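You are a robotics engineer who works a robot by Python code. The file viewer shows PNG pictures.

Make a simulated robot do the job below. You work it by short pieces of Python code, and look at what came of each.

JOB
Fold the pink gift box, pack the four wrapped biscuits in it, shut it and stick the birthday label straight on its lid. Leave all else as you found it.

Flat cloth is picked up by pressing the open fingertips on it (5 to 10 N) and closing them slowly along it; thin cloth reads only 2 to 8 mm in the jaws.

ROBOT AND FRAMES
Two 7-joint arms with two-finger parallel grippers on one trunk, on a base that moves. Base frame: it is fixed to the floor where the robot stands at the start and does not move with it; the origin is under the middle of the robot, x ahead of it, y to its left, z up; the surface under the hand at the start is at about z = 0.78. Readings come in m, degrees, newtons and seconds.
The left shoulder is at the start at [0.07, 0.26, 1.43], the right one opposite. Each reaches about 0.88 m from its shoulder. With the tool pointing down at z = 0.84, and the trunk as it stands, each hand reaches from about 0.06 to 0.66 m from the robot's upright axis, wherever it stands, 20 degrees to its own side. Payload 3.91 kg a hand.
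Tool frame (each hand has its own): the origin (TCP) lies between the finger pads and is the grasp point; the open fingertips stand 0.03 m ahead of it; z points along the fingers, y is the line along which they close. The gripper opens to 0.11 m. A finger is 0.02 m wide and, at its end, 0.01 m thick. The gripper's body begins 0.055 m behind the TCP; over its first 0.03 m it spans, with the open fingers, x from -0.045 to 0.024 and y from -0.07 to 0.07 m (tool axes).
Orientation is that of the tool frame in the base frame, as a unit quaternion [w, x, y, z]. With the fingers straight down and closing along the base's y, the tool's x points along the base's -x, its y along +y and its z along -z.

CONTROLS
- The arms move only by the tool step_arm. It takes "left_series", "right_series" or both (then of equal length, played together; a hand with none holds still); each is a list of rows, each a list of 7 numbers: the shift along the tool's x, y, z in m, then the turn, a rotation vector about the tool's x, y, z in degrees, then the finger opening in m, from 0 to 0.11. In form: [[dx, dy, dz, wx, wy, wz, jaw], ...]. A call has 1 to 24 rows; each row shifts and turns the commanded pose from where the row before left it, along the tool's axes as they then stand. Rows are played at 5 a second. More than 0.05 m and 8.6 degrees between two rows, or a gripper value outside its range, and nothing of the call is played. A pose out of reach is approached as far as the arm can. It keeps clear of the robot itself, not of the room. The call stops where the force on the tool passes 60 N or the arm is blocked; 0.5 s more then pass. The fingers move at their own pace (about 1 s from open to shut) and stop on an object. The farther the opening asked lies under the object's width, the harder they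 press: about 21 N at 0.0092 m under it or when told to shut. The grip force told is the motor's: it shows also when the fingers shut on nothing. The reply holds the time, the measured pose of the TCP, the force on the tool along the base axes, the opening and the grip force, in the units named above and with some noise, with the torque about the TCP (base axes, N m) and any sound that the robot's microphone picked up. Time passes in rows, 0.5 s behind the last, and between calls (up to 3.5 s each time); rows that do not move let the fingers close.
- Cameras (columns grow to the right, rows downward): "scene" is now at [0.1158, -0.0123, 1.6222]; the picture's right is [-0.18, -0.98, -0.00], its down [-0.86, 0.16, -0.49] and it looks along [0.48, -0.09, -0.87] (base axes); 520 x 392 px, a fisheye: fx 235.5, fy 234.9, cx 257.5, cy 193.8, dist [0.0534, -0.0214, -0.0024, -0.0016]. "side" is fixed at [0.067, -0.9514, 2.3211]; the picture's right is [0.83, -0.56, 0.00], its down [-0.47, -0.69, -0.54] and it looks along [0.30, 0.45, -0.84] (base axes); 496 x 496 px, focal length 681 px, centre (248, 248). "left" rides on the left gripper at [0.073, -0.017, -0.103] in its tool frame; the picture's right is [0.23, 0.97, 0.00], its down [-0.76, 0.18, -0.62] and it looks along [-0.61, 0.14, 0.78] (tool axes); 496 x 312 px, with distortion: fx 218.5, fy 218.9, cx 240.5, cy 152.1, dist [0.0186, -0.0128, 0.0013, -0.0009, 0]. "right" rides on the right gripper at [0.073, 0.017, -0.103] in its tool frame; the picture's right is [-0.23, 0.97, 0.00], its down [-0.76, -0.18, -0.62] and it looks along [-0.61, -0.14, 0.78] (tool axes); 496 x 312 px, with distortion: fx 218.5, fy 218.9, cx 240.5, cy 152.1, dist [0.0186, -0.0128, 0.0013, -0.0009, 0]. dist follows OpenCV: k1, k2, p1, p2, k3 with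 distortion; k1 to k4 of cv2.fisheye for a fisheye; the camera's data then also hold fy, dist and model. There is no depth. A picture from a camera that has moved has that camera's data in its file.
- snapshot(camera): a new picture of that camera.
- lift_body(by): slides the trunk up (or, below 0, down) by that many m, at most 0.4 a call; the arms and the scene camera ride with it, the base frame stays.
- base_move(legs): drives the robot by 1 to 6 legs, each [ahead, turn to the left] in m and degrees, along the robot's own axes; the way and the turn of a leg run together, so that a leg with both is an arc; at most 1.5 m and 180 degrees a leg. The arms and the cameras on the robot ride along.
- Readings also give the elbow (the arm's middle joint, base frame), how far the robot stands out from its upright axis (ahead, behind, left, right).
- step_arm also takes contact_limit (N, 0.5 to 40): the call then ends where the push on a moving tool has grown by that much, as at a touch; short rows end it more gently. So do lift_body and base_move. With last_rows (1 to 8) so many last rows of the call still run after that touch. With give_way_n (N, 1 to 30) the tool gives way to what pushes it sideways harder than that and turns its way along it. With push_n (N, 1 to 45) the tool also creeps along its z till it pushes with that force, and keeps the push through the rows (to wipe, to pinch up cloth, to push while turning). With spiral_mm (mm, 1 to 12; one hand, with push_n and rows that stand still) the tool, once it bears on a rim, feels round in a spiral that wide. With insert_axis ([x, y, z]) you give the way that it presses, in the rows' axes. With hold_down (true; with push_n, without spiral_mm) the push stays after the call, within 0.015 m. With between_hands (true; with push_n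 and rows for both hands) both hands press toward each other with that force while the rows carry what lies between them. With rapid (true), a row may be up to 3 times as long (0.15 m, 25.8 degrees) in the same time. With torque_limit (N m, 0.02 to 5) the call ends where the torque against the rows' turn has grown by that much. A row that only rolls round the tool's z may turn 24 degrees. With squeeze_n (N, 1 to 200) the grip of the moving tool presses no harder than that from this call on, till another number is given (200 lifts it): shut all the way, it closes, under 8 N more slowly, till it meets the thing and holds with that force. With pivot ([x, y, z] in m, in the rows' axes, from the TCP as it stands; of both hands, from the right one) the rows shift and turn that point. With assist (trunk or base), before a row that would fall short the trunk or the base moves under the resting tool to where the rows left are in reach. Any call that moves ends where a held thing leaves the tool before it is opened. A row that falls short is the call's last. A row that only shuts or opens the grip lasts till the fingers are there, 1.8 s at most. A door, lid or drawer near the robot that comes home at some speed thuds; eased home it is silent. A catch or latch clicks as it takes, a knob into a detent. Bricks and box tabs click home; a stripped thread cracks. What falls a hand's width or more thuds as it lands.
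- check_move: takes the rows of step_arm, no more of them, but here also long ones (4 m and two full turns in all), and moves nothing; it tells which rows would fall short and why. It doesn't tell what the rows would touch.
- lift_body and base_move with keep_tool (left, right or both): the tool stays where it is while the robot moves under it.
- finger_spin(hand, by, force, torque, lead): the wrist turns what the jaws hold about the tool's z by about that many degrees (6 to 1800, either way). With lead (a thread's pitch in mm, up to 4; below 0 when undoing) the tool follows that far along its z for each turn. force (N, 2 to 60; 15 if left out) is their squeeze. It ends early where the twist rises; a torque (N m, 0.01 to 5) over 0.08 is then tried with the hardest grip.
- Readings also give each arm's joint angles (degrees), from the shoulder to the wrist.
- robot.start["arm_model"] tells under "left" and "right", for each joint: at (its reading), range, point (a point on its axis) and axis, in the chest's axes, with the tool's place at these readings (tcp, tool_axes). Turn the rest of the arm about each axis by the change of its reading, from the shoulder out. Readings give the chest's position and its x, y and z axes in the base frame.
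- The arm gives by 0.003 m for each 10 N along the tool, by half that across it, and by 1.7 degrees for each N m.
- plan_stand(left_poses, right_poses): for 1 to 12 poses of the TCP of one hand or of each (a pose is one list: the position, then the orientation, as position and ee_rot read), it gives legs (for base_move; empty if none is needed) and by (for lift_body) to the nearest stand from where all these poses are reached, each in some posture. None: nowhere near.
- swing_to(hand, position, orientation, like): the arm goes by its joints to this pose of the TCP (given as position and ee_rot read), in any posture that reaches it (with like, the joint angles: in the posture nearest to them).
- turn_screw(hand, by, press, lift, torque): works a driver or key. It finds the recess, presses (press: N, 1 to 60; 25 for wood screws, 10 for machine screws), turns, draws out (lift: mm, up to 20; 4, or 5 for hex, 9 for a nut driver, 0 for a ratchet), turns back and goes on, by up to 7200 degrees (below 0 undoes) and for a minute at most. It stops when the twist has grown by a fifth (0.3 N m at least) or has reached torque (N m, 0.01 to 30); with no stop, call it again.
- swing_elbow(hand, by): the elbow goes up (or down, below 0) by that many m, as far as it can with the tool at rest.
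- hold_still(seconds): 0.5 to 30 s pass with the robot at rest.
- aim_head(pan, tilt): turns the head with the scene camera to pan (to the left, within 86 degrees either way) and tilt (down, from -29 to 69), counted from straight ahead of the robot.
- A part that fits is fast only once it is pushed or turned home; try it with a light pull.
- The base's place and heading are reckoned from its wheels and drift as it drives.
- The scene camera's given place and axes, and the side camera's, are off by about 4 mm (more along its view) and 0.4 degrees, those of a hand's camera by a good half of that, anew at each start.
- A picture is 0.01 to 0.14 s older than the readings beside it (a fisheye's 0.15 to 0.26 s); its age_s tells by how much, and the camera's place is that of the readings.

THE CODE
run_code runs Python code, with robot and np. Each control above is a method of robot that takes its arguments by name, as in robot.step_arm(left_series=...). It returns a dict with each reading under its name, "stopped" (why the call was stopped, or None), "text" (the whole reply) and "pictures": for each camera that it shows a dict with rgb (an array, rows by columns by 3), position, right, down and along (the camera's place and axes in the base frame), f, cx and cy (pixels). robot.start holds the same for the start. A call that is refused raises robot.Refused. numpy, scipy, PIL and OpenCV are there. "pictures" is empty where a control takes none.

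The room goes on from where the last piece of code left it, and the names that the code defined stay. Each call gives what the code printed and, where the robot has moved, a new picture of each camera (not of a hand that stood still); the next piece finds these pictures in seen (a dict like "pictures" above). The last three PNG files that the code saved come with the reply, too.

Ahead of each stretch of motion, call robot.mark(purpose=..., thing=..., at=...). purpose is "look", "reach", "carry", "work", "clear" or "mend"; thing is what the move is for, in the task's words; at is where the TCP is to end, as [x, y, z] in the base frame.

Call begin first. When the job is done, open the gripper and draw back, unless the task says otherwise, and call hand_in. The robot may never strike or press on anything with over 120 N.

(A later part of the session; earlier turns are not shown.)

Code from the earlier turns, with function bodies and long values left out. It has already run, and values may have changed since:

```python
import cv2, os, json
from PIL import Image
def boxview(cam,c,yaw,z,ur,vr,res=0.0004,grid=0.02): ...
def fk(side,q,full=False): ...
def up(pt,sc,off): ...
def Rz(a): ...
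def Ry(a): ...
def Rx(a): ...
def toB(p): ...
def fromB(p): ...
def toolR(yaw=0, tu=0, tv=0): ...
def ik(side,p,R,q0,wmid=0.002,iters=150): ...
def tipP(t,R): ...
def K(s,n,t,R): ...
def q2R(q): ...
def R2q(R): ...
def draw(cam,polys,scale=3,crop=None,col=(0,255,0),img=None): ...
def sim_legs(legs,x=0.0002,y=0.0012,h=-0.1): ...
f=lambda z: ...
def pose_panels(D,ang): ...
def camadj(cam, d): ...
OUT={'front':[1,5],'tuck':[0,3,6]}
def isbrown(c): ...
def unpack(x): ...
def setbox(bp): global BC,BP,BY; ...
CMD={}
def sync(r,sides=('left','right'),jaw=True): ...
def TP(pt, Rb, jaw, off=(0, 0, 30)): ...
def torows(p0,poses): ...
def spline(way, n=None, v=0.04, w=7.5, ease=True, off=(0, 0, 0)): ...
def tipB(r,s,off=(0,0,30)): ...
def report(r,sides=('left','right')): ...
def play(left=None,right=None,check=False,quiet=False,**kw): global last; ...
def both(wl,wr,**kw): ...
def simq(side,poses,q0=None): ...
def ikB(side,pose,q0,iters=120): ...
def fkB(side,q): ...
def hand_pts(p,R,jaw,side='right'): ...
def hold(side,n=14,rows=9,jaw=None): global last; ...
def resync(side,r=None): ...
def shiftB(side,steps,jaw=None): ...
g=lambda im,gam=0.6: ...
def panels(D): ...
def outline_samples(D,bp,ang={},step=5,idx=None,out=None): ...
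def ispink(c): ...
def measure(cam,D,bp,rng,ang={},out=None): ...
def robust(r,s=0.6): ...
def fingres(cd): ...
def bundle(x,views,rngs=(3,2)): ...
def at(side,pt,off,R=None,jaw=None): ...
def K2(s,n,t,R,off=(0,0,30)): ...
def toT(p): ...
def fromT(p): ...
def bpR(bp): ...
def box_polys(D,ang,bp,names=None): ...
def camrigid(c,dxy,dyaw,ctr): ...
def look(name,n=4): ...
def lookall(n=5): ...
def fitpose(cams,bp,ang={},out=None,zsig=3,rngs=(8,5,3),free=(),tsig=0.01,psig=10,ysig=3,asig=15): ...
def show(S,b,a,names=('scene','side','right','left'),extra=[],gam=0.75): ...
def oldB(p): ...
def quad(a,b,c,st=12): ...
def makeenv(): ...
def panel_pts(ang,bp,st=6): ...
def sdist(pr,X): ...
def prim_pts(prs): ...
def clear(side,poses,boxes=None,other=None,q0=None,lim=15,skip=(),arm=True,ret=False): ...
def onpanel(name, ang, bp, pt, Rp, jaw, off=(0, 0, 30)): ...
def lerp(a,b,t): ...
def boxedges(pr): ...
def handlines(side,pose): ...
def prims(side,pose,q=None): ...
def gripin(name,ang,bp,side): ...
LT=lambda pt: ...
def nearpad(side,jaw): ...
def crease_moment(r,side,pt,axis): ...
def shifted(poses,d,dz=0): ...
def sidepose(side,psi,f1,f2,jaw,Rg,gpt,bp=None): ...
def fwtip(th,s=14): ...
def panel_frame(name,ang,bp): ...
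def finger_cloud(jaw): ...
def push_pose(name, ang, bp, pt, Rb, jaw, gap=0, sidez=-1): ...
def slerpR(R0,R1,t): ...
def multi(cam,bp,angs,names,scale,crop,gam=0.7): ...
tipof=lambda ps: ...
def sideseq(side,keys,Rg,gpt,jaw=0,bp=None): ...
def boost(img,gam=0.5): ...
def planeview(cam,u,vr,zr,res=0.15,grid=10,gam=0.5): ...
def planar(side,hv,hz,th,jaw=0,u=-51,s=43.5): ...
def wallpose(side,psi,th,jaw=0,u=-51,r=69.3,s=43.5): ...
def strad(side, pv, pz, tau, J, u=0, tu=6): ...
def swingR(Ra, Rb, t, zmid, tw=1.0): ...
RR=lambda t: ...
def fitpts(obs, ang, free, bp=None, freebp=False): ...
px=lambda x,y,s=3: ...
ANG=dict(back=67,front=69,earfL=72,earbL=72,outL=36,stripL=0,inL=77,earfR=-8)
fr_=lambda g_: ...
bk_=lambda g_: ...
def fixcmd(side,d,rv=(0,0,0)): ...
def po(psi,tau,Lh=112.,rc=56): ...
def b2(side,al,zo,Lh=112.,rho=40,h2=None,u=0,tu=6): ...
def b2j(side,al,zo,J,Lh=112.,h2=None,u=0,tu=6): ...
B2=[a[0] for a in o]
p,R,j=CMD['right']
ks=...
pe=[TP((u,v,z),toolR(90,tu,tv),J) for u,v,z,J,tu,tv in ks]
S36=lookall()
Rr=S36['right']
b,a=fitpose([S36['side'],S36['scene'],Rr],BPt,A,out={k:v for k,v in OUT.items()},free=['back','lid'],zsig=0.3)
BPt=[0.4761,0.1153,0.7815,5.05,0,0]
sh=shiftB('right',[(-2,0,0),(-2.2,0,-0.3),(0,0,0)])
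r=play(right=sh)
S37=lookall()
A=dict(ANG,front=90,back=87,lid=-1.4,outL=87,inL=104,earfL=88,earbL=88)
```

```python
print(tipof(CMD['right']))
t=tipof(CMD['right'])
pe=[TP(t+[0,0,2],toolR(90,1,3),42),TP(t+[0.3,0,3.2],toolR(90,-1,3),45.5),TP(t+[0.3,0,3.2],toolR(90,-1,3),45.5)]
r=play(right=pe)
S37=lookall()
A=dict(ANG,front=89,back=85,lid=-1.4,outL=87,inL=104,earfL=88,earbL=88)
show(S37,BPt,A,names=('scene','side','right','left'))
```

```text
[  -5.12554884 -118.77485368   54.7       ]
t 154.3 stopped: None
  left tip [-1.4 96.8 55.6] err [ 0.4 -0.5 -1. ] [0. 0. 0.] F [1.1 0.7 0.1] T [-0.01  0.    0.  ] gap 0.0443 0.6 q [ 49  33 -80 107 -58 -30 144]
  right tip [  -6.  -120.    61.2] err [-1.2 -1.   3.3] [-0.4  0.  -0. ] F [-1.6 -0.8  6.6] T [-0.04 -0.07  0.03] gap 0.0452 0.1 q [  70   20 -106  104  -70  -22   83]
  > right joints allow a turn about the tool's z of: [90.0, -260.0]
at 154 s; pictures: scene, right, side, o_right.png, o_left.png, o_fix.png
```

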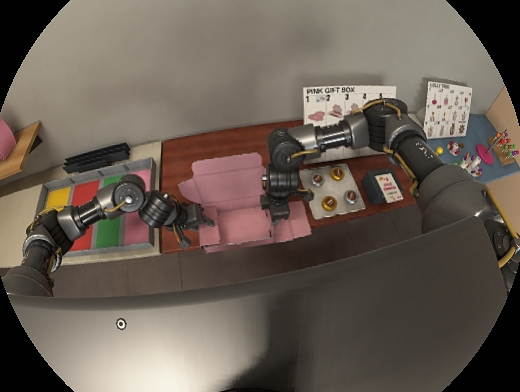

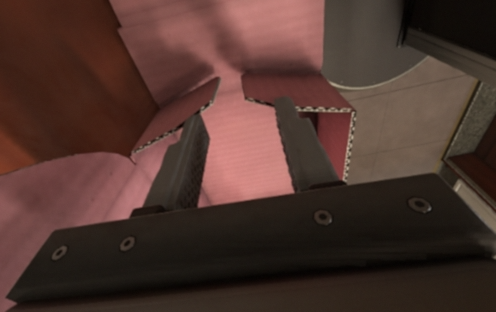

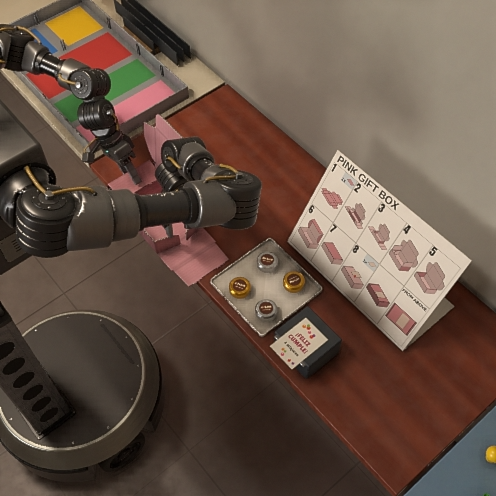

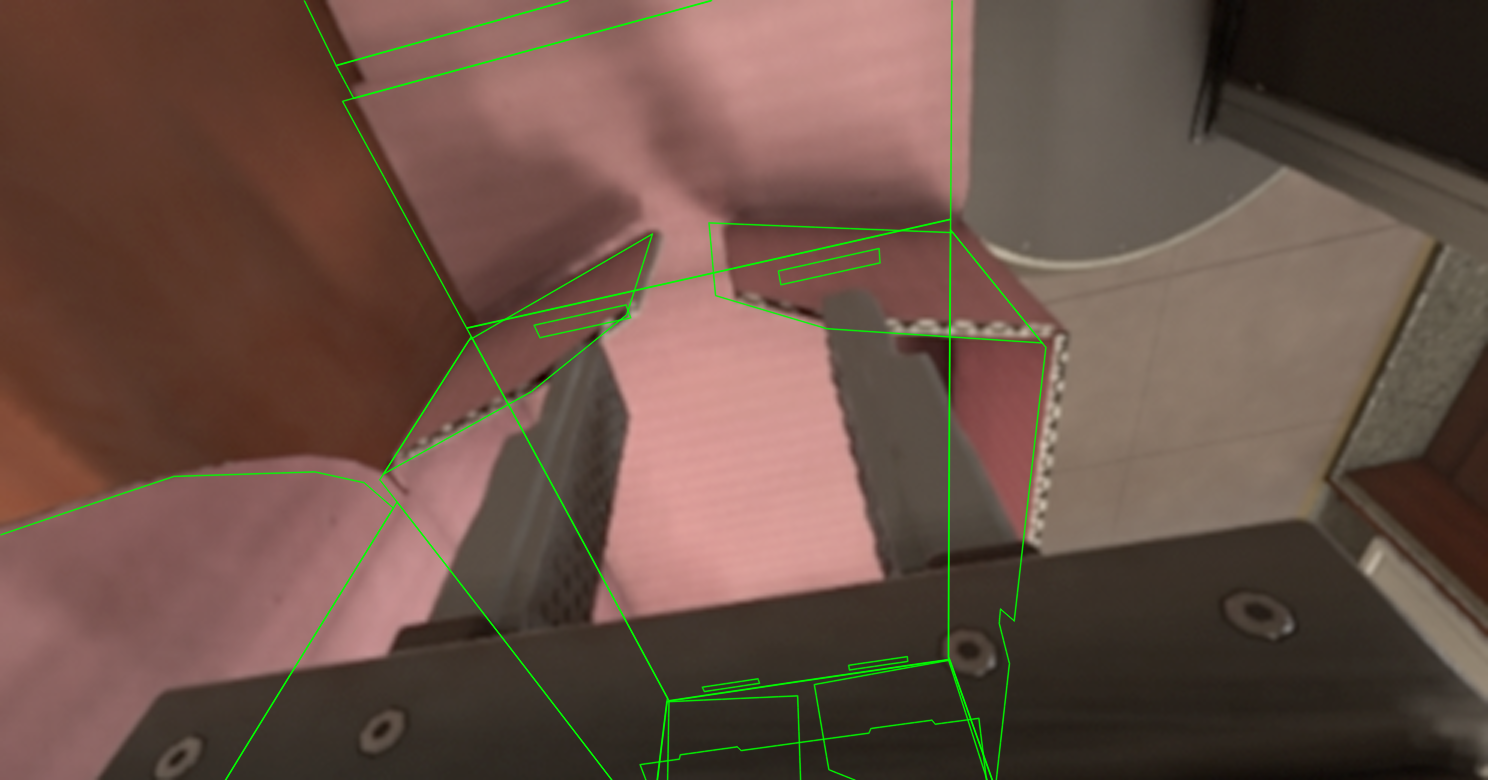

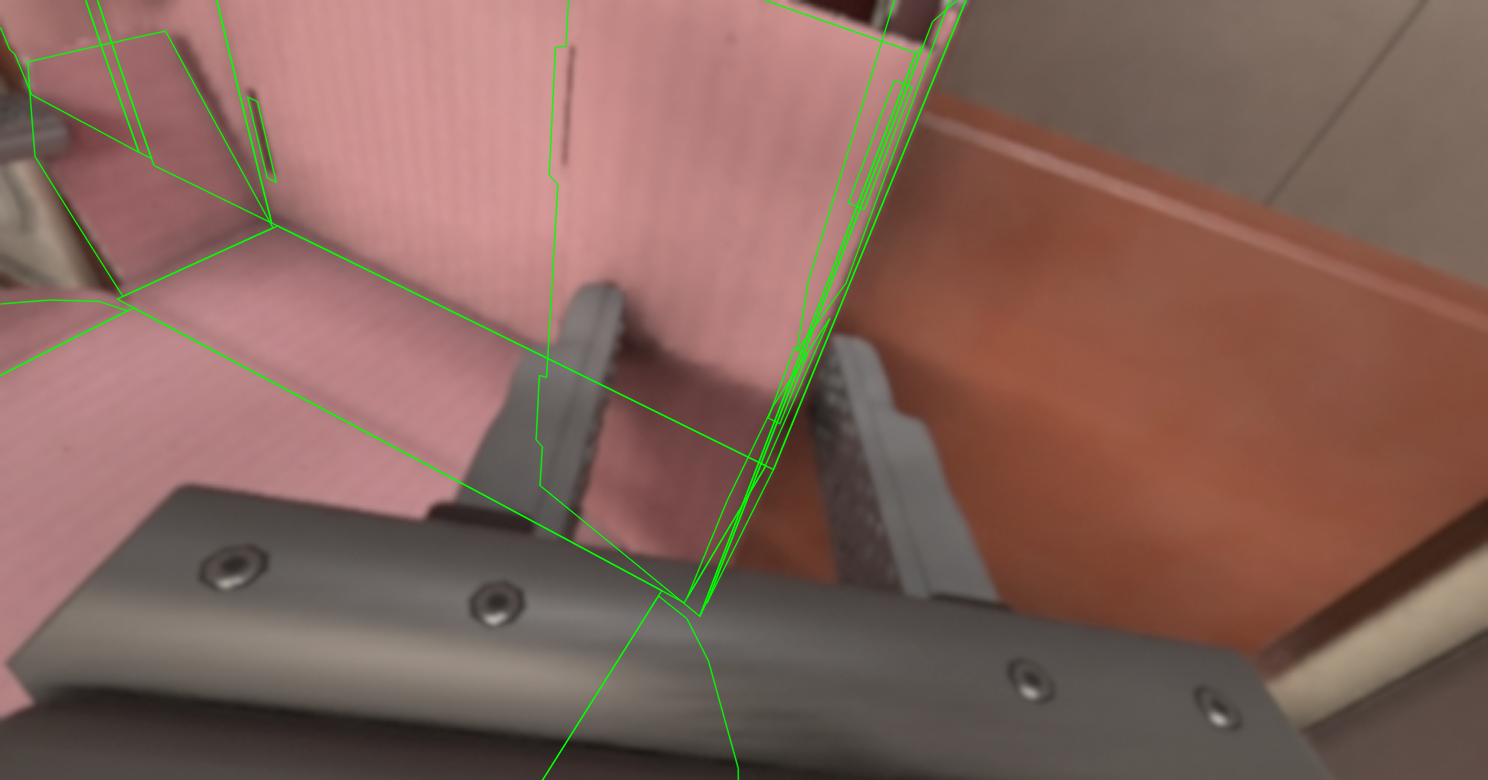

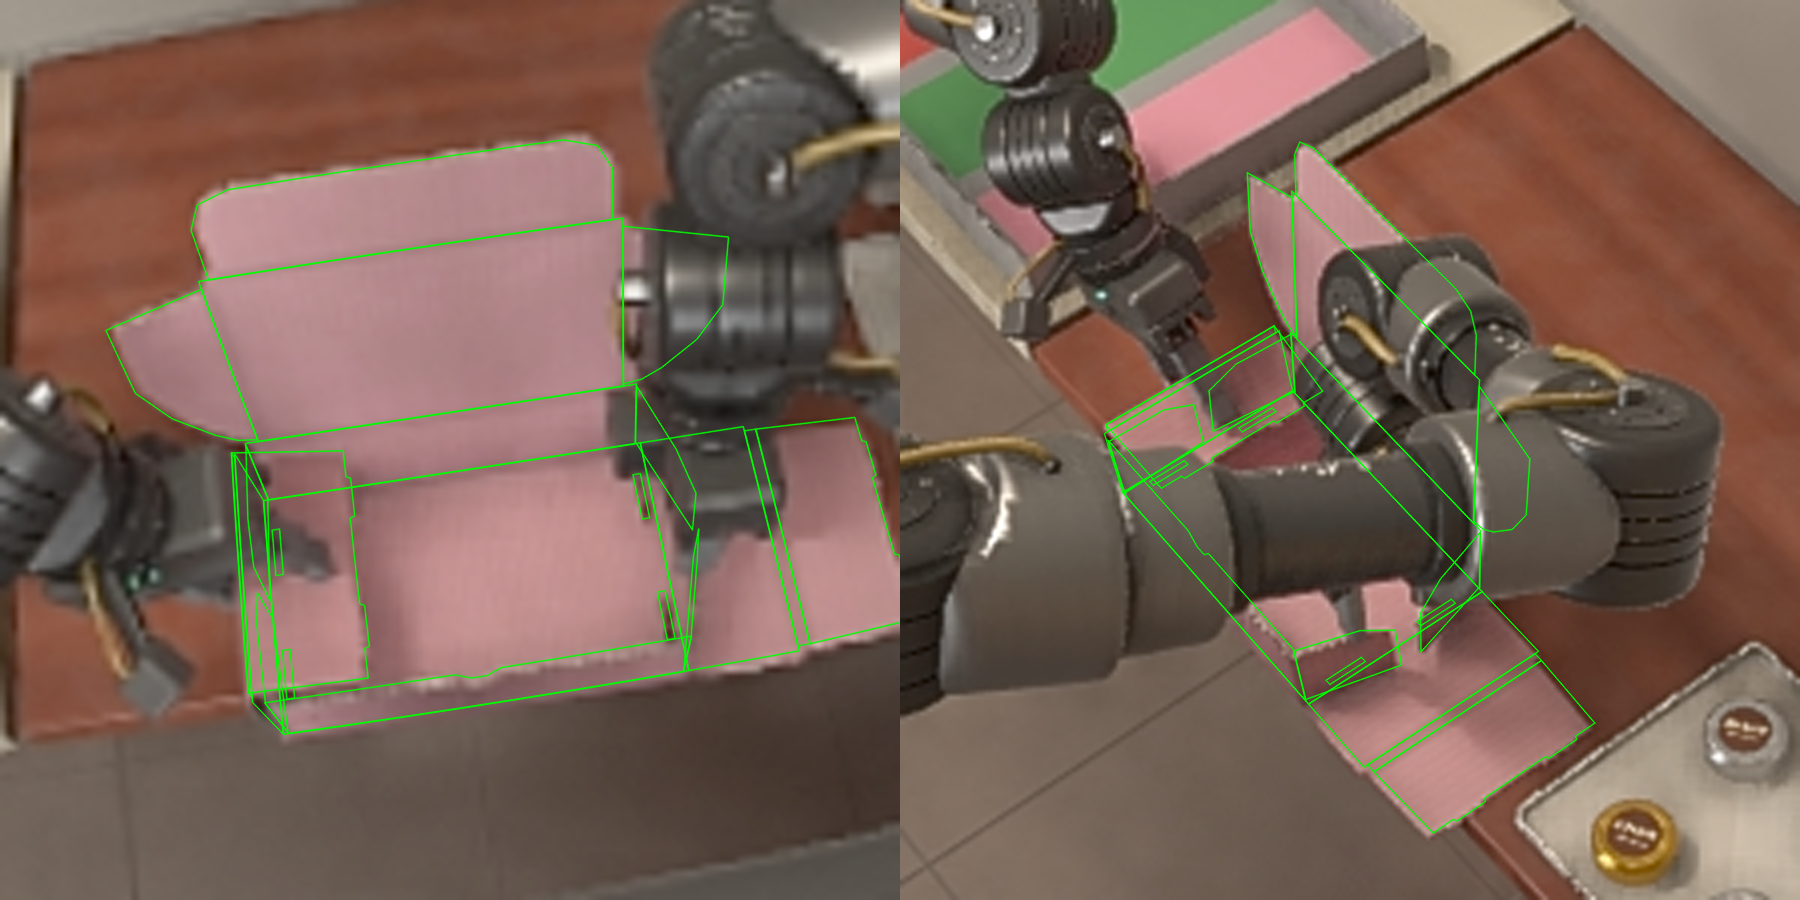

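```python
b,a=fitpose([S37['side'],S37['scene'],S37['right']],BPt,dict(A,front=88),out=OUT,free=['back','lid'],zsig=0.3)
BPt=[round(float(x),4) for x in b[:2]]+[0.7815,round(float(b[3]),2),0,0]; setbox(BPt)
fixcmd('left',(0.3,-0.3,-0.8))
print(tipof(CMD['left']))
Lh=112.5
o=[b2j('left',al,zo,J,Lh) for al,zo,J in [(73,45.5,44),(65,42,41),(56,39,37.5),(47,36,33),(38,33.5,28),(30,31.5,23.5)]]
print([a[1:] for a in o]); B2=[a[0] for a in o]
B2+=[strad('left',Lh+1.5,30,7,19),strad('left',Lh+1.5,29,4,14.5),strad('left',Lh+1.5,28,1,10.5)]
last_=strad('left',Lh+1.5,28,0,9)
B2+=[(last_[0],last_[1],0.007),(last_[0],last_[1],0.0),(last_[0],last_[1],0.0)]
js=[CMD['left'][2]]+[p[2] for p in B2]
print([round(p[2]*1000) for p in B2],[tipof(p).round(0) for p in B2])
clear('left',B2,boxes=panel_pts(dict(A,inL=150),BPt),lim=30,skip=('inL','outL','stripL','earfL','earbL'))
ck=play(left=B2,check=True)
```

```text
fit [4.7550e-01 1.1510e-01 7.8160e-01 4.0491e+00 1.0000e-04 2.0000e-04] {'back': 87.1, 'lid': -4.7} [56, 93, 5] rms 0.46 sd [0.8 0.4 0.3 0.2 0.  0.  2.3 2.9]
[-2.53561096 97.1166003  55.80672509]
Traceback (most recent call last):
  File "code105", line 7, in <module>
    o=[b2j('left',al,zo,J,Lh) for al,zo,J in [(73,45.5,44),(65,42,41),(56,39,37.5),(47,36,33),(38,33.5,28),(30,31.5,23.5)]]
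       ~~~^^^^^^^^^^^^^^^^^^^
  File "code100", line 7, in b2j
    t=brentq(f,-0.2,1.2); rho=np.hypot(Lh+1.5-J*np.cos(t)-hv,zo+J*np.sin(t)-hz)
ValueError: f(a) and f(b) must have different signs
at 154 s; pictures: none, as the robot has not moved
```

```python
B2=[b2('left',al,zo,Lh,rho) for al,zo,rho in [(73,45.5,41.5),(65,42,41),(56,39,41),(47,36,41),(38,33.5,41),(30,31.5,41)]]
B2+=[strad('left',Lh+1.5,30,7,19.5),strad('left',Lh+1.5,29,4,15),strad('left',Lh+1.5,28,1,11)]
B2[0]=(B2[0][0],B2[0][1],0.044)
last_=strad('left',Lh+1.5,28,0,9)
B2+=[(last_[0],last_[1],0.007),(last_[0],last_[1],0.0),(last_[0],last_[1],0.0)]
print([round(p[2]*1000,1) for p in B2],[tipof(p).round(0) for p in B2])
rows=np.array(torows(CMD['left'],B2)); print(np.linalg.norm(rows[:,:3],axis=1).round(3),np.linalg.norm(rows[:,3:6],axis=1).round(1))
clear('left',B2,boxes=panel_pts(dict(A,inL=150),BPt),lim=30,skip=('inL','outL','stripL','earfL','earbL'))
ck=play(left=B2,check=True)
```

```text
[44.0, np.float64(41.6), np.float64(37.9), np.float64(33.6), np.float64(28.7), np.float64(23.9), 19.5, 15.0, 11.0, 7.0, 0.0, 0.0] [array([ 0., 93., 53.]), array([-0., 94., 49.]), array([ 0., 96., 44.]), array([-0., 98., 40.]), array([ -0., 100.,  37.]), array([ -0., 102.,  34.]), array([ -0., 104.,  31.]), array([ -0., 107.,  30.]), array([  0., 109.,  28.]), array([ -0., 109.,  28.]), array([ -0., 109.,  28.]), array([ -0., 109.,  28.])]
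[0.006 0.004 0.004 0.004 0.004 0.003 0.003 0.002 0.001 0.    0.    0.   ] [3.3 1.2 2.4 1.7 1.5 0.6 5.7 3.  3.  1.  0.  0. ]
left 12 rows; near: f-/base 26@9, f+/base 26@10, f+/table 27@8, f-/table 27@10
   q end [ 61  17 -98  98 -75 -36 167] min margin 5 max err 0.0000
12 rows: every row is in reach
at 154 s; pictures: scene, side
```

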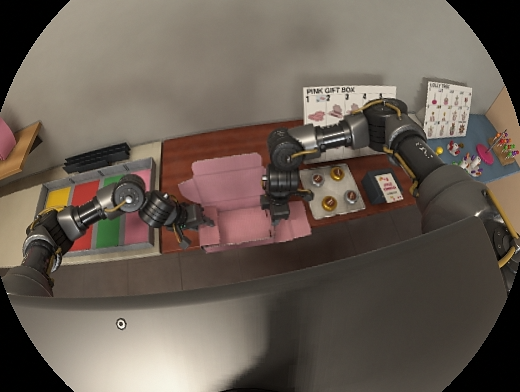

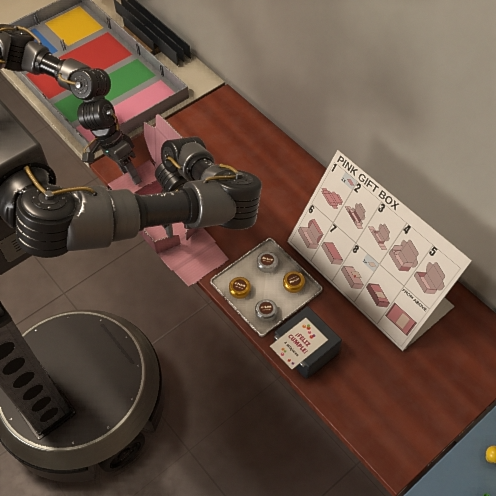

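```python
B2[1]=(B2[1][0],B2[1][1],0.0408); B2[2]=(B2[2][0],B2[2][1],0.0375)
robot.mark(purpose='work',thing='pink gift box: roll the left inner wall down and press it against the ears',at=[float(a) for a in B2[-1][0]])
r=play(left=B2,contact_limit=25)
S38=lookall()
A=dict(ANG,front=88,back=87,lid=-4.7,outL=90,stripL=60,inL=120,earfL=90,earbL=90)
show(S38,BPt,A,names=('scene','side','left'))
Image.fromarray(g(S38['left']['rgb'],0.7)).resize((1488,936),Image.BICUBIC).save('raw.png')
```

```text
t 157.4 stopped: None
  left tip [  0.3 107.9  31.4] err [ 0.1 -1.5  3.4] [-0.1 -0.4  0.1] F [-0.3 -0.5  8.2] T [-0.13  0.01  0.13] gap 0.0098 16.5 q [ 59  17 -95  98 -78 -37 167]
  right tip [  -2.4 -120.2   61. ] err [-0.1 -1.3  3.1] [-0.3  0.3  0.1] F [-0.7 -1.9  5.8] T [-0.07  0.05 -0.02] gap 0.0447 0.2 q [  70   20 -106  103  -69  -21   82]
  > left joints allow a turn about the tool's z of: [360.0, 0.0]
at 158 s; pictures: scene, left, side, o_left.png, o_fix.png, raw.png
```

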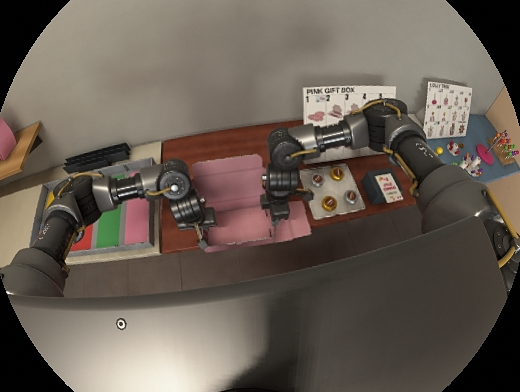

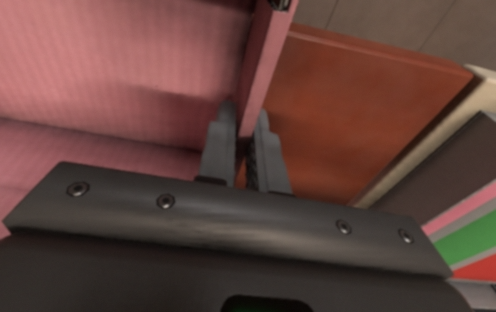

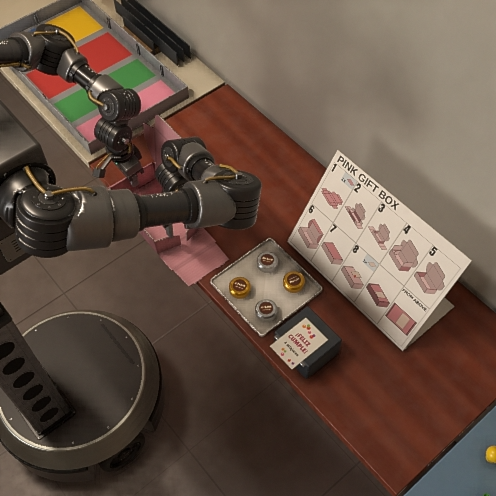

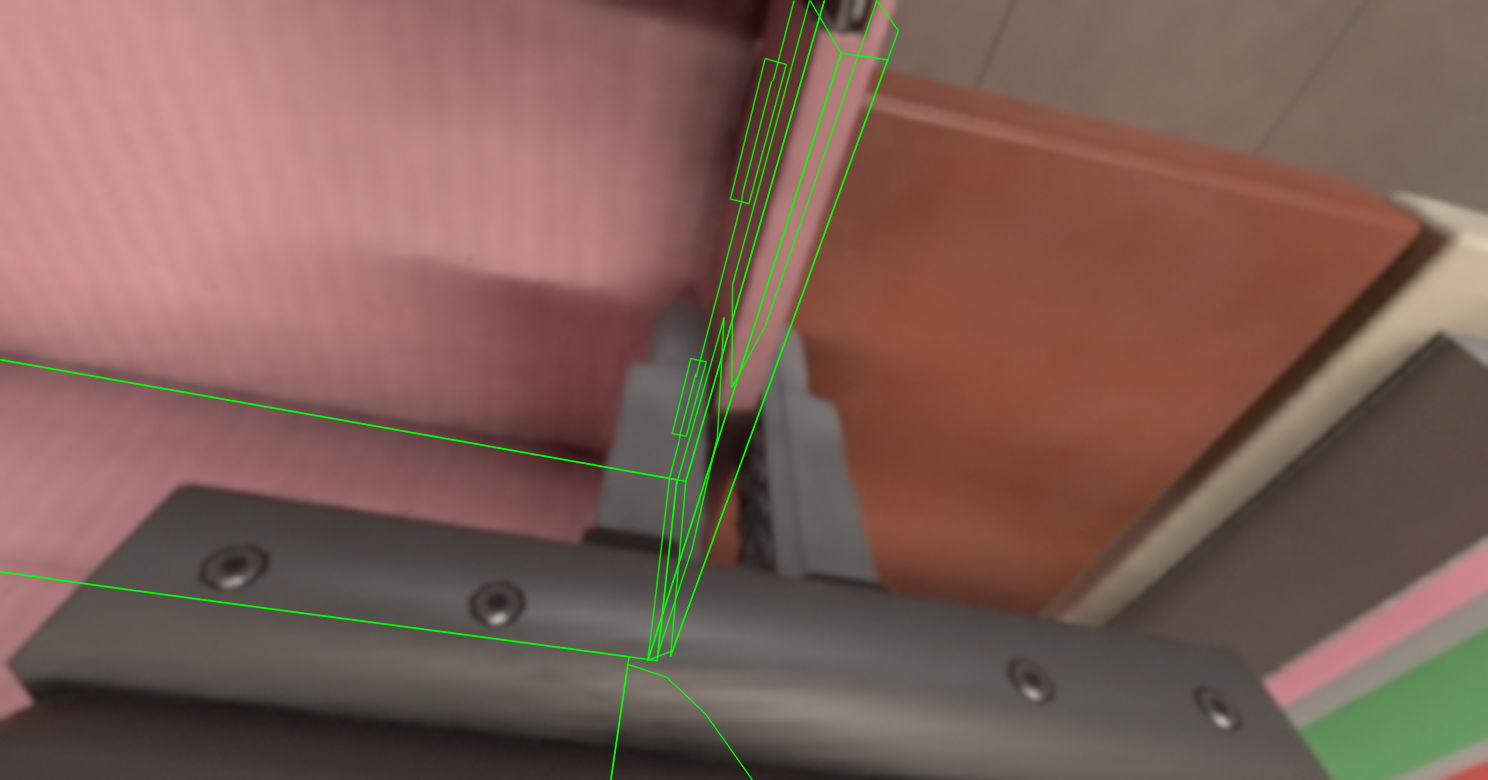

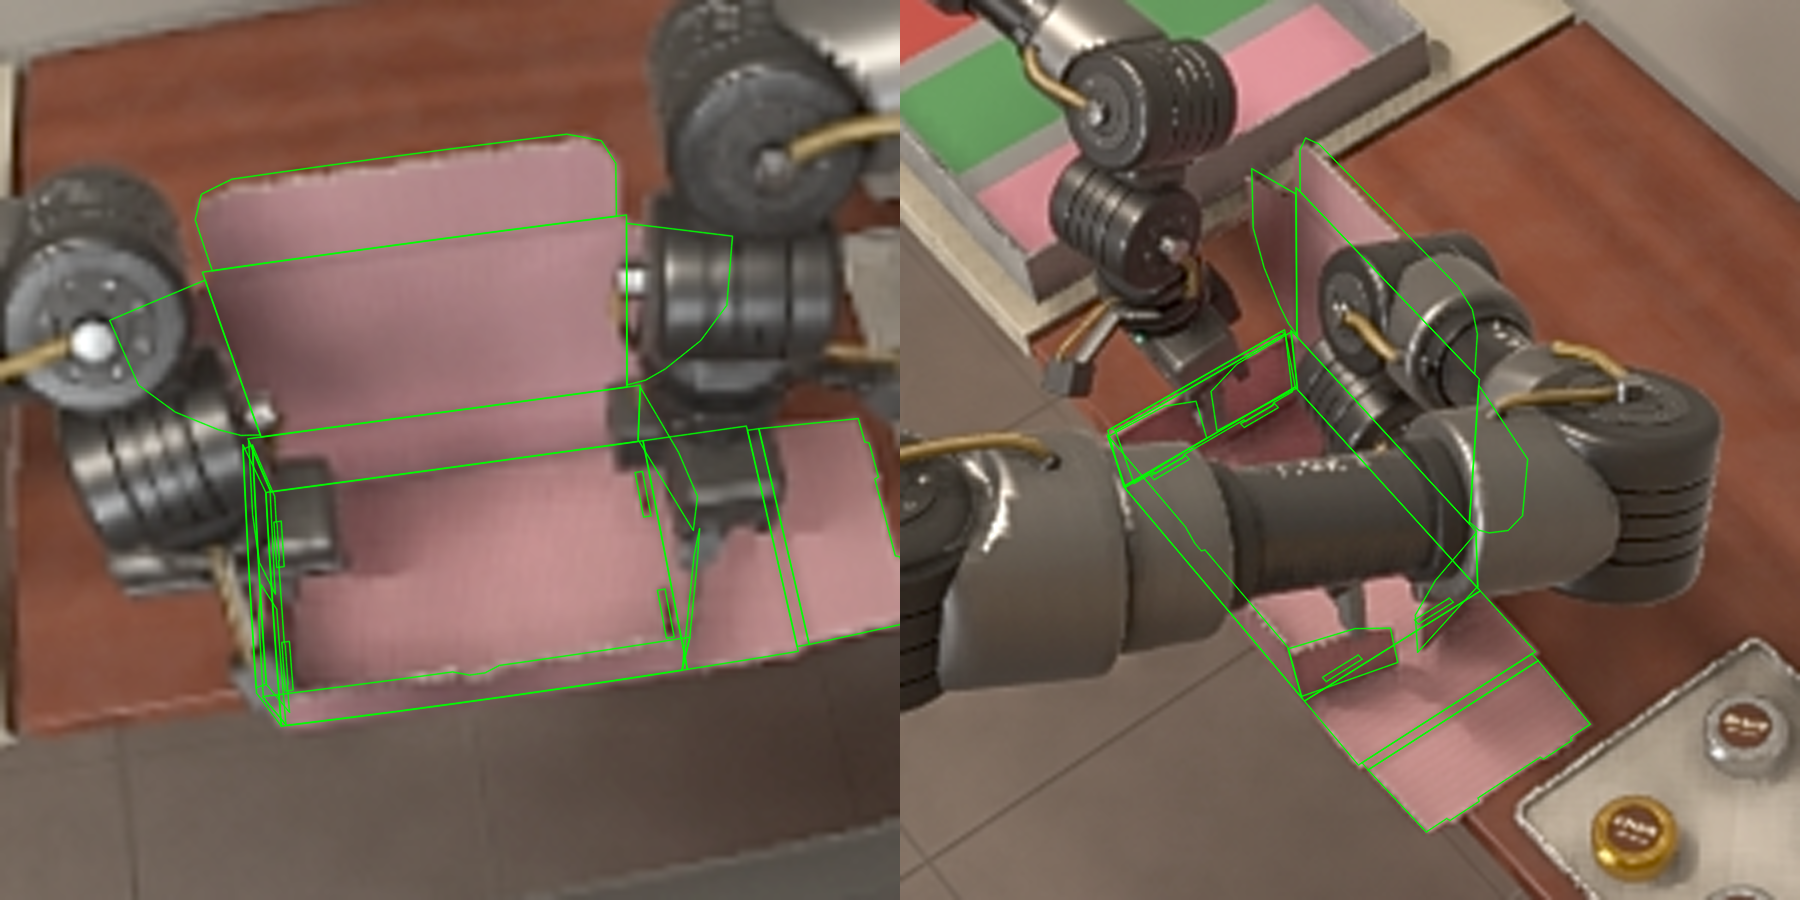

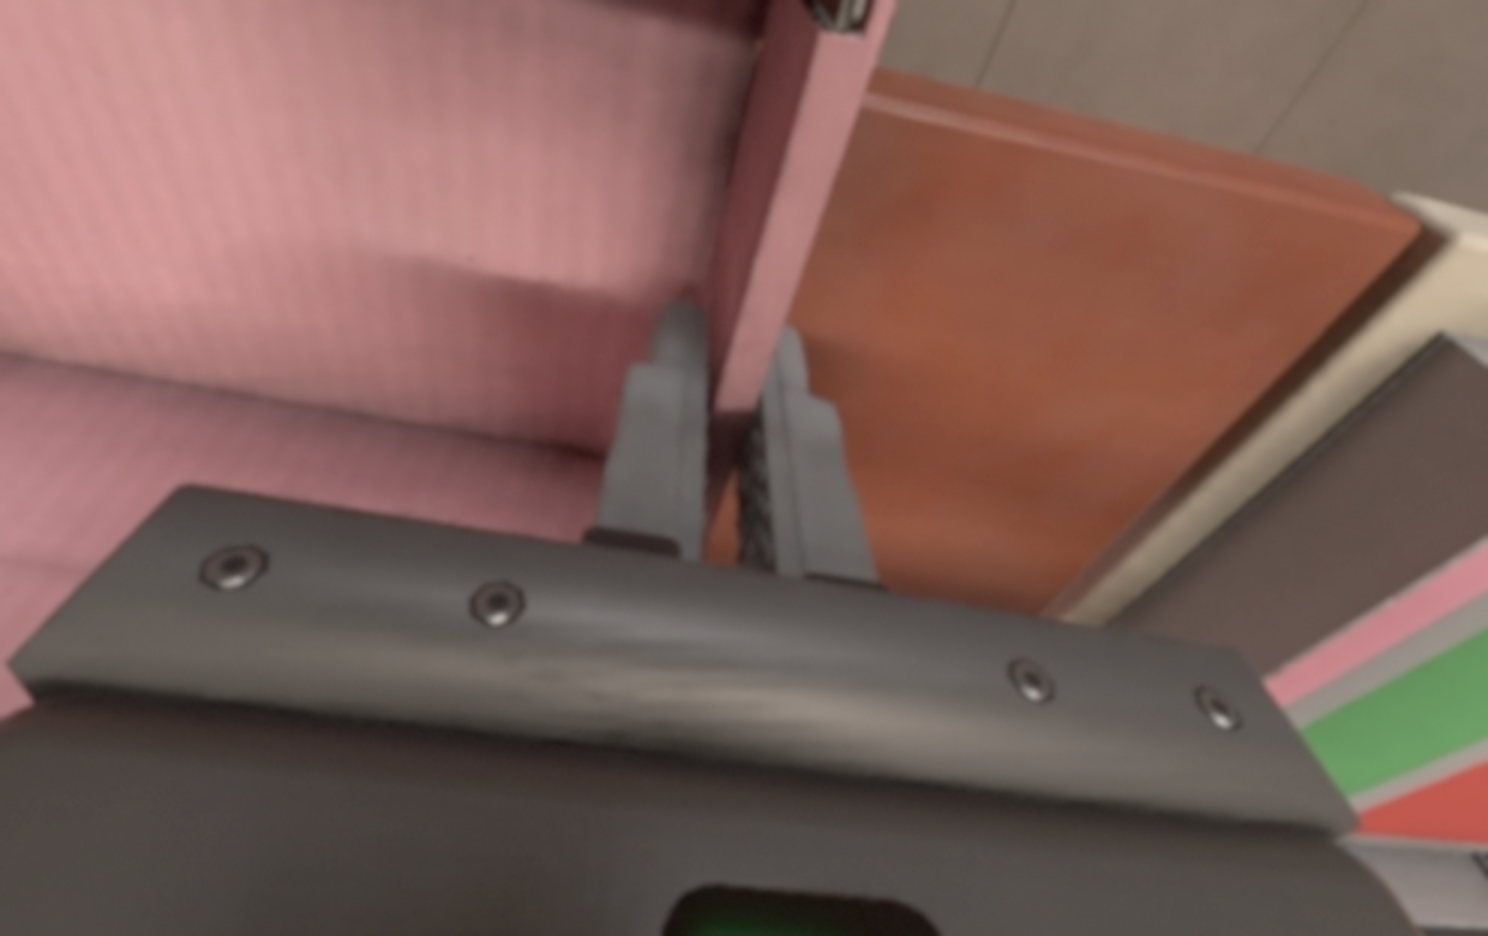

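```python
print([l for l in r['text'].split('\n') if 'sound' in l.lower() or 'click' in l.lower() or 'hear' in l.lower()], [k for k in r if 'sound' in k])
robot.mark(purpose='work',thing='pink gift box: press the left double wall down till the tabs click',at=[float(a) for a in CMD['left'][0]-[0,0,0.01]])
sh=shiftB('left',[(0,-0.3,-2),(0,-0.3,-2.5),(0,-0.3,-2.5),(0,0,-2.5),(0,0,-1.5),(0,0,0)])
r=play(left=sh)
S39=lookall()
Image.fromarray(g(S39['left']['rgb'],0.6)).resize((1488,936),Image.BICUBIC).save('raw.png')
```

```text
[] []
t 159.6 stopped: None
  left tip [1.000e-01 1.087e+02 2.520e+01] err [-0.  -0.   8.2] [ 0.1 -0.2  0.2] F [-2.4  2.7 20. ] T [ 0.08 -0.02  0.1 ] gap 0.0088 14.0 q [ 61  16 -99  98 -74 -36 167]
  right tip [  -2.4 -120.1   61. ] err [-0.2 -1.3  3.1] [-0.2  0.2  0.1] F [ 1.  -2.5  4.3] T [-0.04  0.04  0.  ] gap 0.0447 0.0 q [  70   20 -106  103  -70  -22   83]
  > left joints allow a turn about the tool's z of: [350.0, -10.0]
at 160 s; pictures: scene, left, side, raw.png
```

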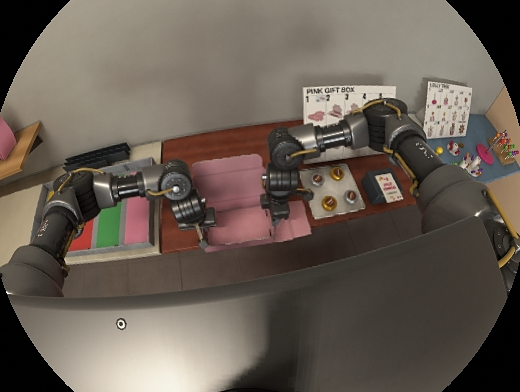

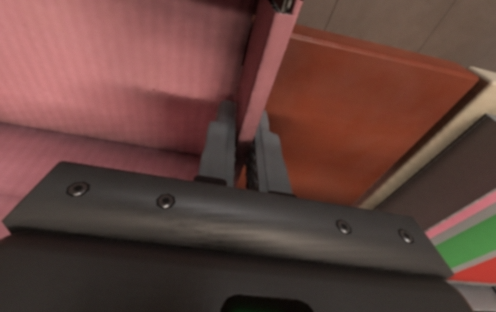

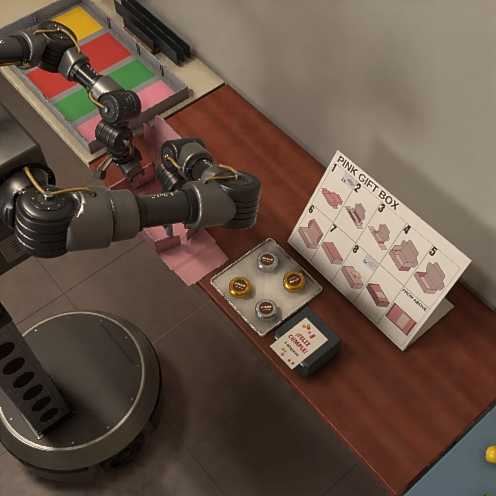

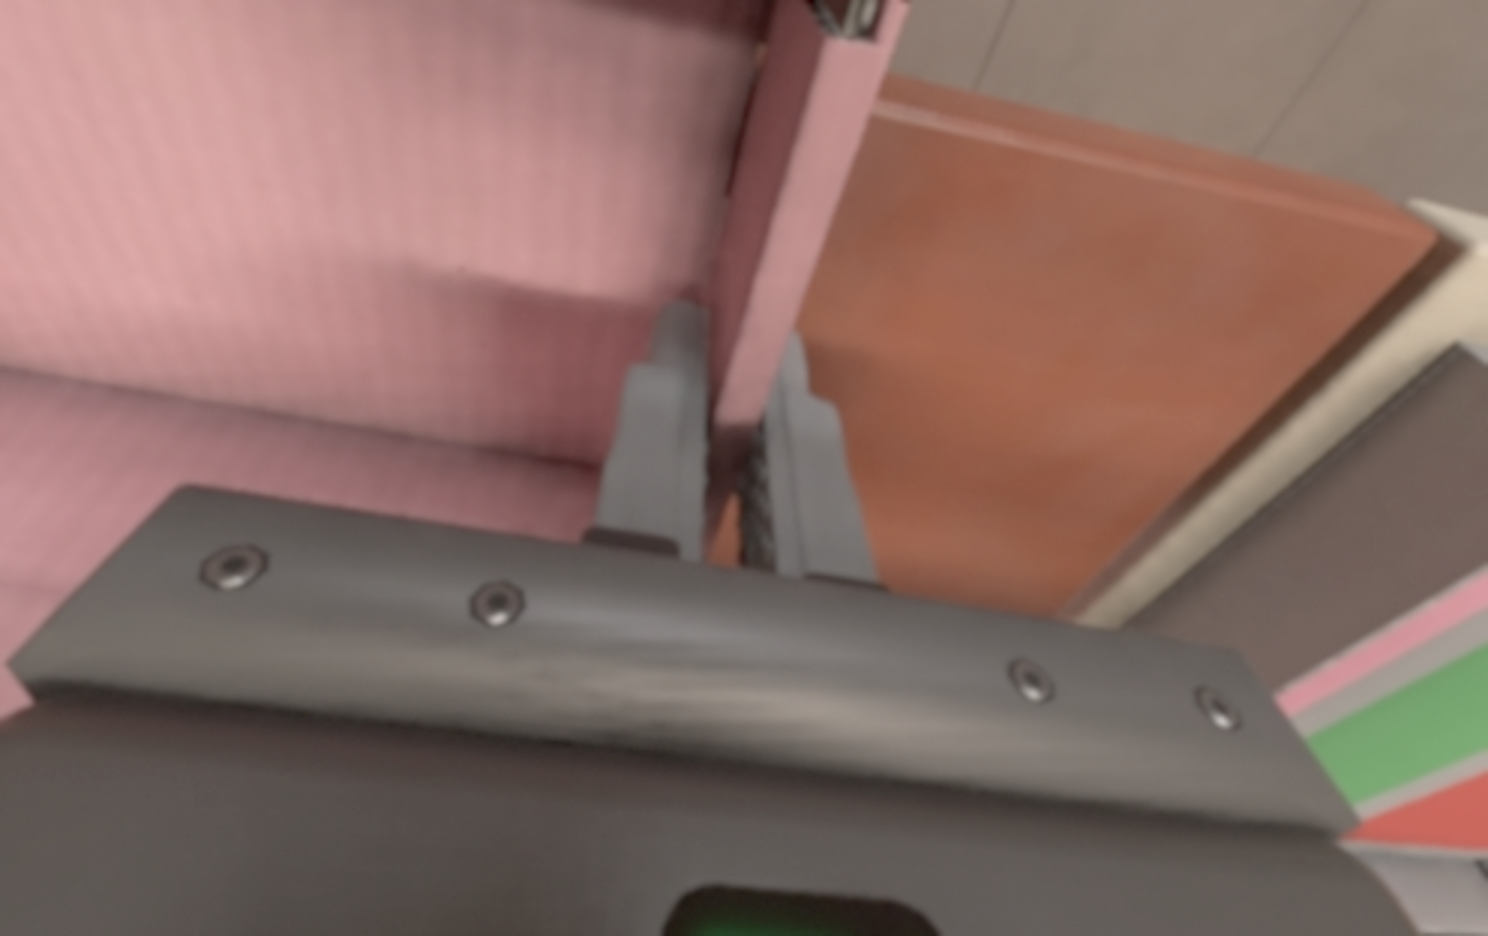

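```python
print(r['text'])
c=look('left',10); sc=look('scene',10); sd=look('side',10)
crop=(225,0,320,75)
def zoom(cam,crop,s,gam=0.55): return cv2.resize(np.ascontiguousarray(g(cam['rgb'],gam)[crop[1]:crop[3],crop[0]:crop[2]]),None,fx=s,fy=s,interpolation=cv2.INTER_CUBIC)
Image.fromarray(zoom(c,crop,14)).save('z1.png')
Image.fromarray(multi(c,BPt,[dict(A,stripL=f,inL=180-f) for f in (50,70,90)],['stripL','inL','outL'],14,crop,0.55)).save('z2.png')
Image.fromarray(zoom(sd,(95,150,175,220),14,0.7)).save('z3.png')
```

```text
t: 159.6
left_position: [0.4647, 0.2232, 0.835]
left_ee_rot: [0.054, -0.037, 0.998, 0.003]
left_wrist_force: [-2.6, 2.5, 20.0]
left_ft_torque: [0.08, -0.01, 0.1]
left_finger_gap: 0.0088
left_finger_force: 14.0
left_joint angles: [61.3, 16.3, -99.2, 97.5, -74.5, -35.6, 167.0]
left_elbow: [0.4232, 0.4463, 1.1559]
right_position: [0.4823, -0.0063, 0.871]
right_ee_rot: [-0.009, 0.738, -0.674, -0.025]
right_wrist_force: [1.2, -2.4, 4.3]
right_ft_torque: [-0.04, 0.04, 0.0]
right_finger_gap: 0.0447
right_finger_force: 0.0
right_joint angles: [70.5, 19.6, -105.8, 103.4, -69.5, -21.5, 82.6]
right_elbow: [0.513, -0.2415, 1.2076]
left joints allow a turn about the tool's z of: [350.0, -10.0]
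trunk travel left (down, up): [-0.849, 0.091]
robot x, y, heading: [0.0604, 0.0711, 6.2]
stands out: [0.497, 0.284, 0.4, 0.425]
chest position: [0.0622, 0.0721, 1.3388]
chest axes: [[0.9943, 0.1061, 0.0019], [-0.1061, 0.9944, 0.0001], [-0.0019, -0.0003, 1.0]]
head pan, tilt: [-10.4, 60.6]
at 160 s; pictures: z1.png, z2.png, z3.png
```

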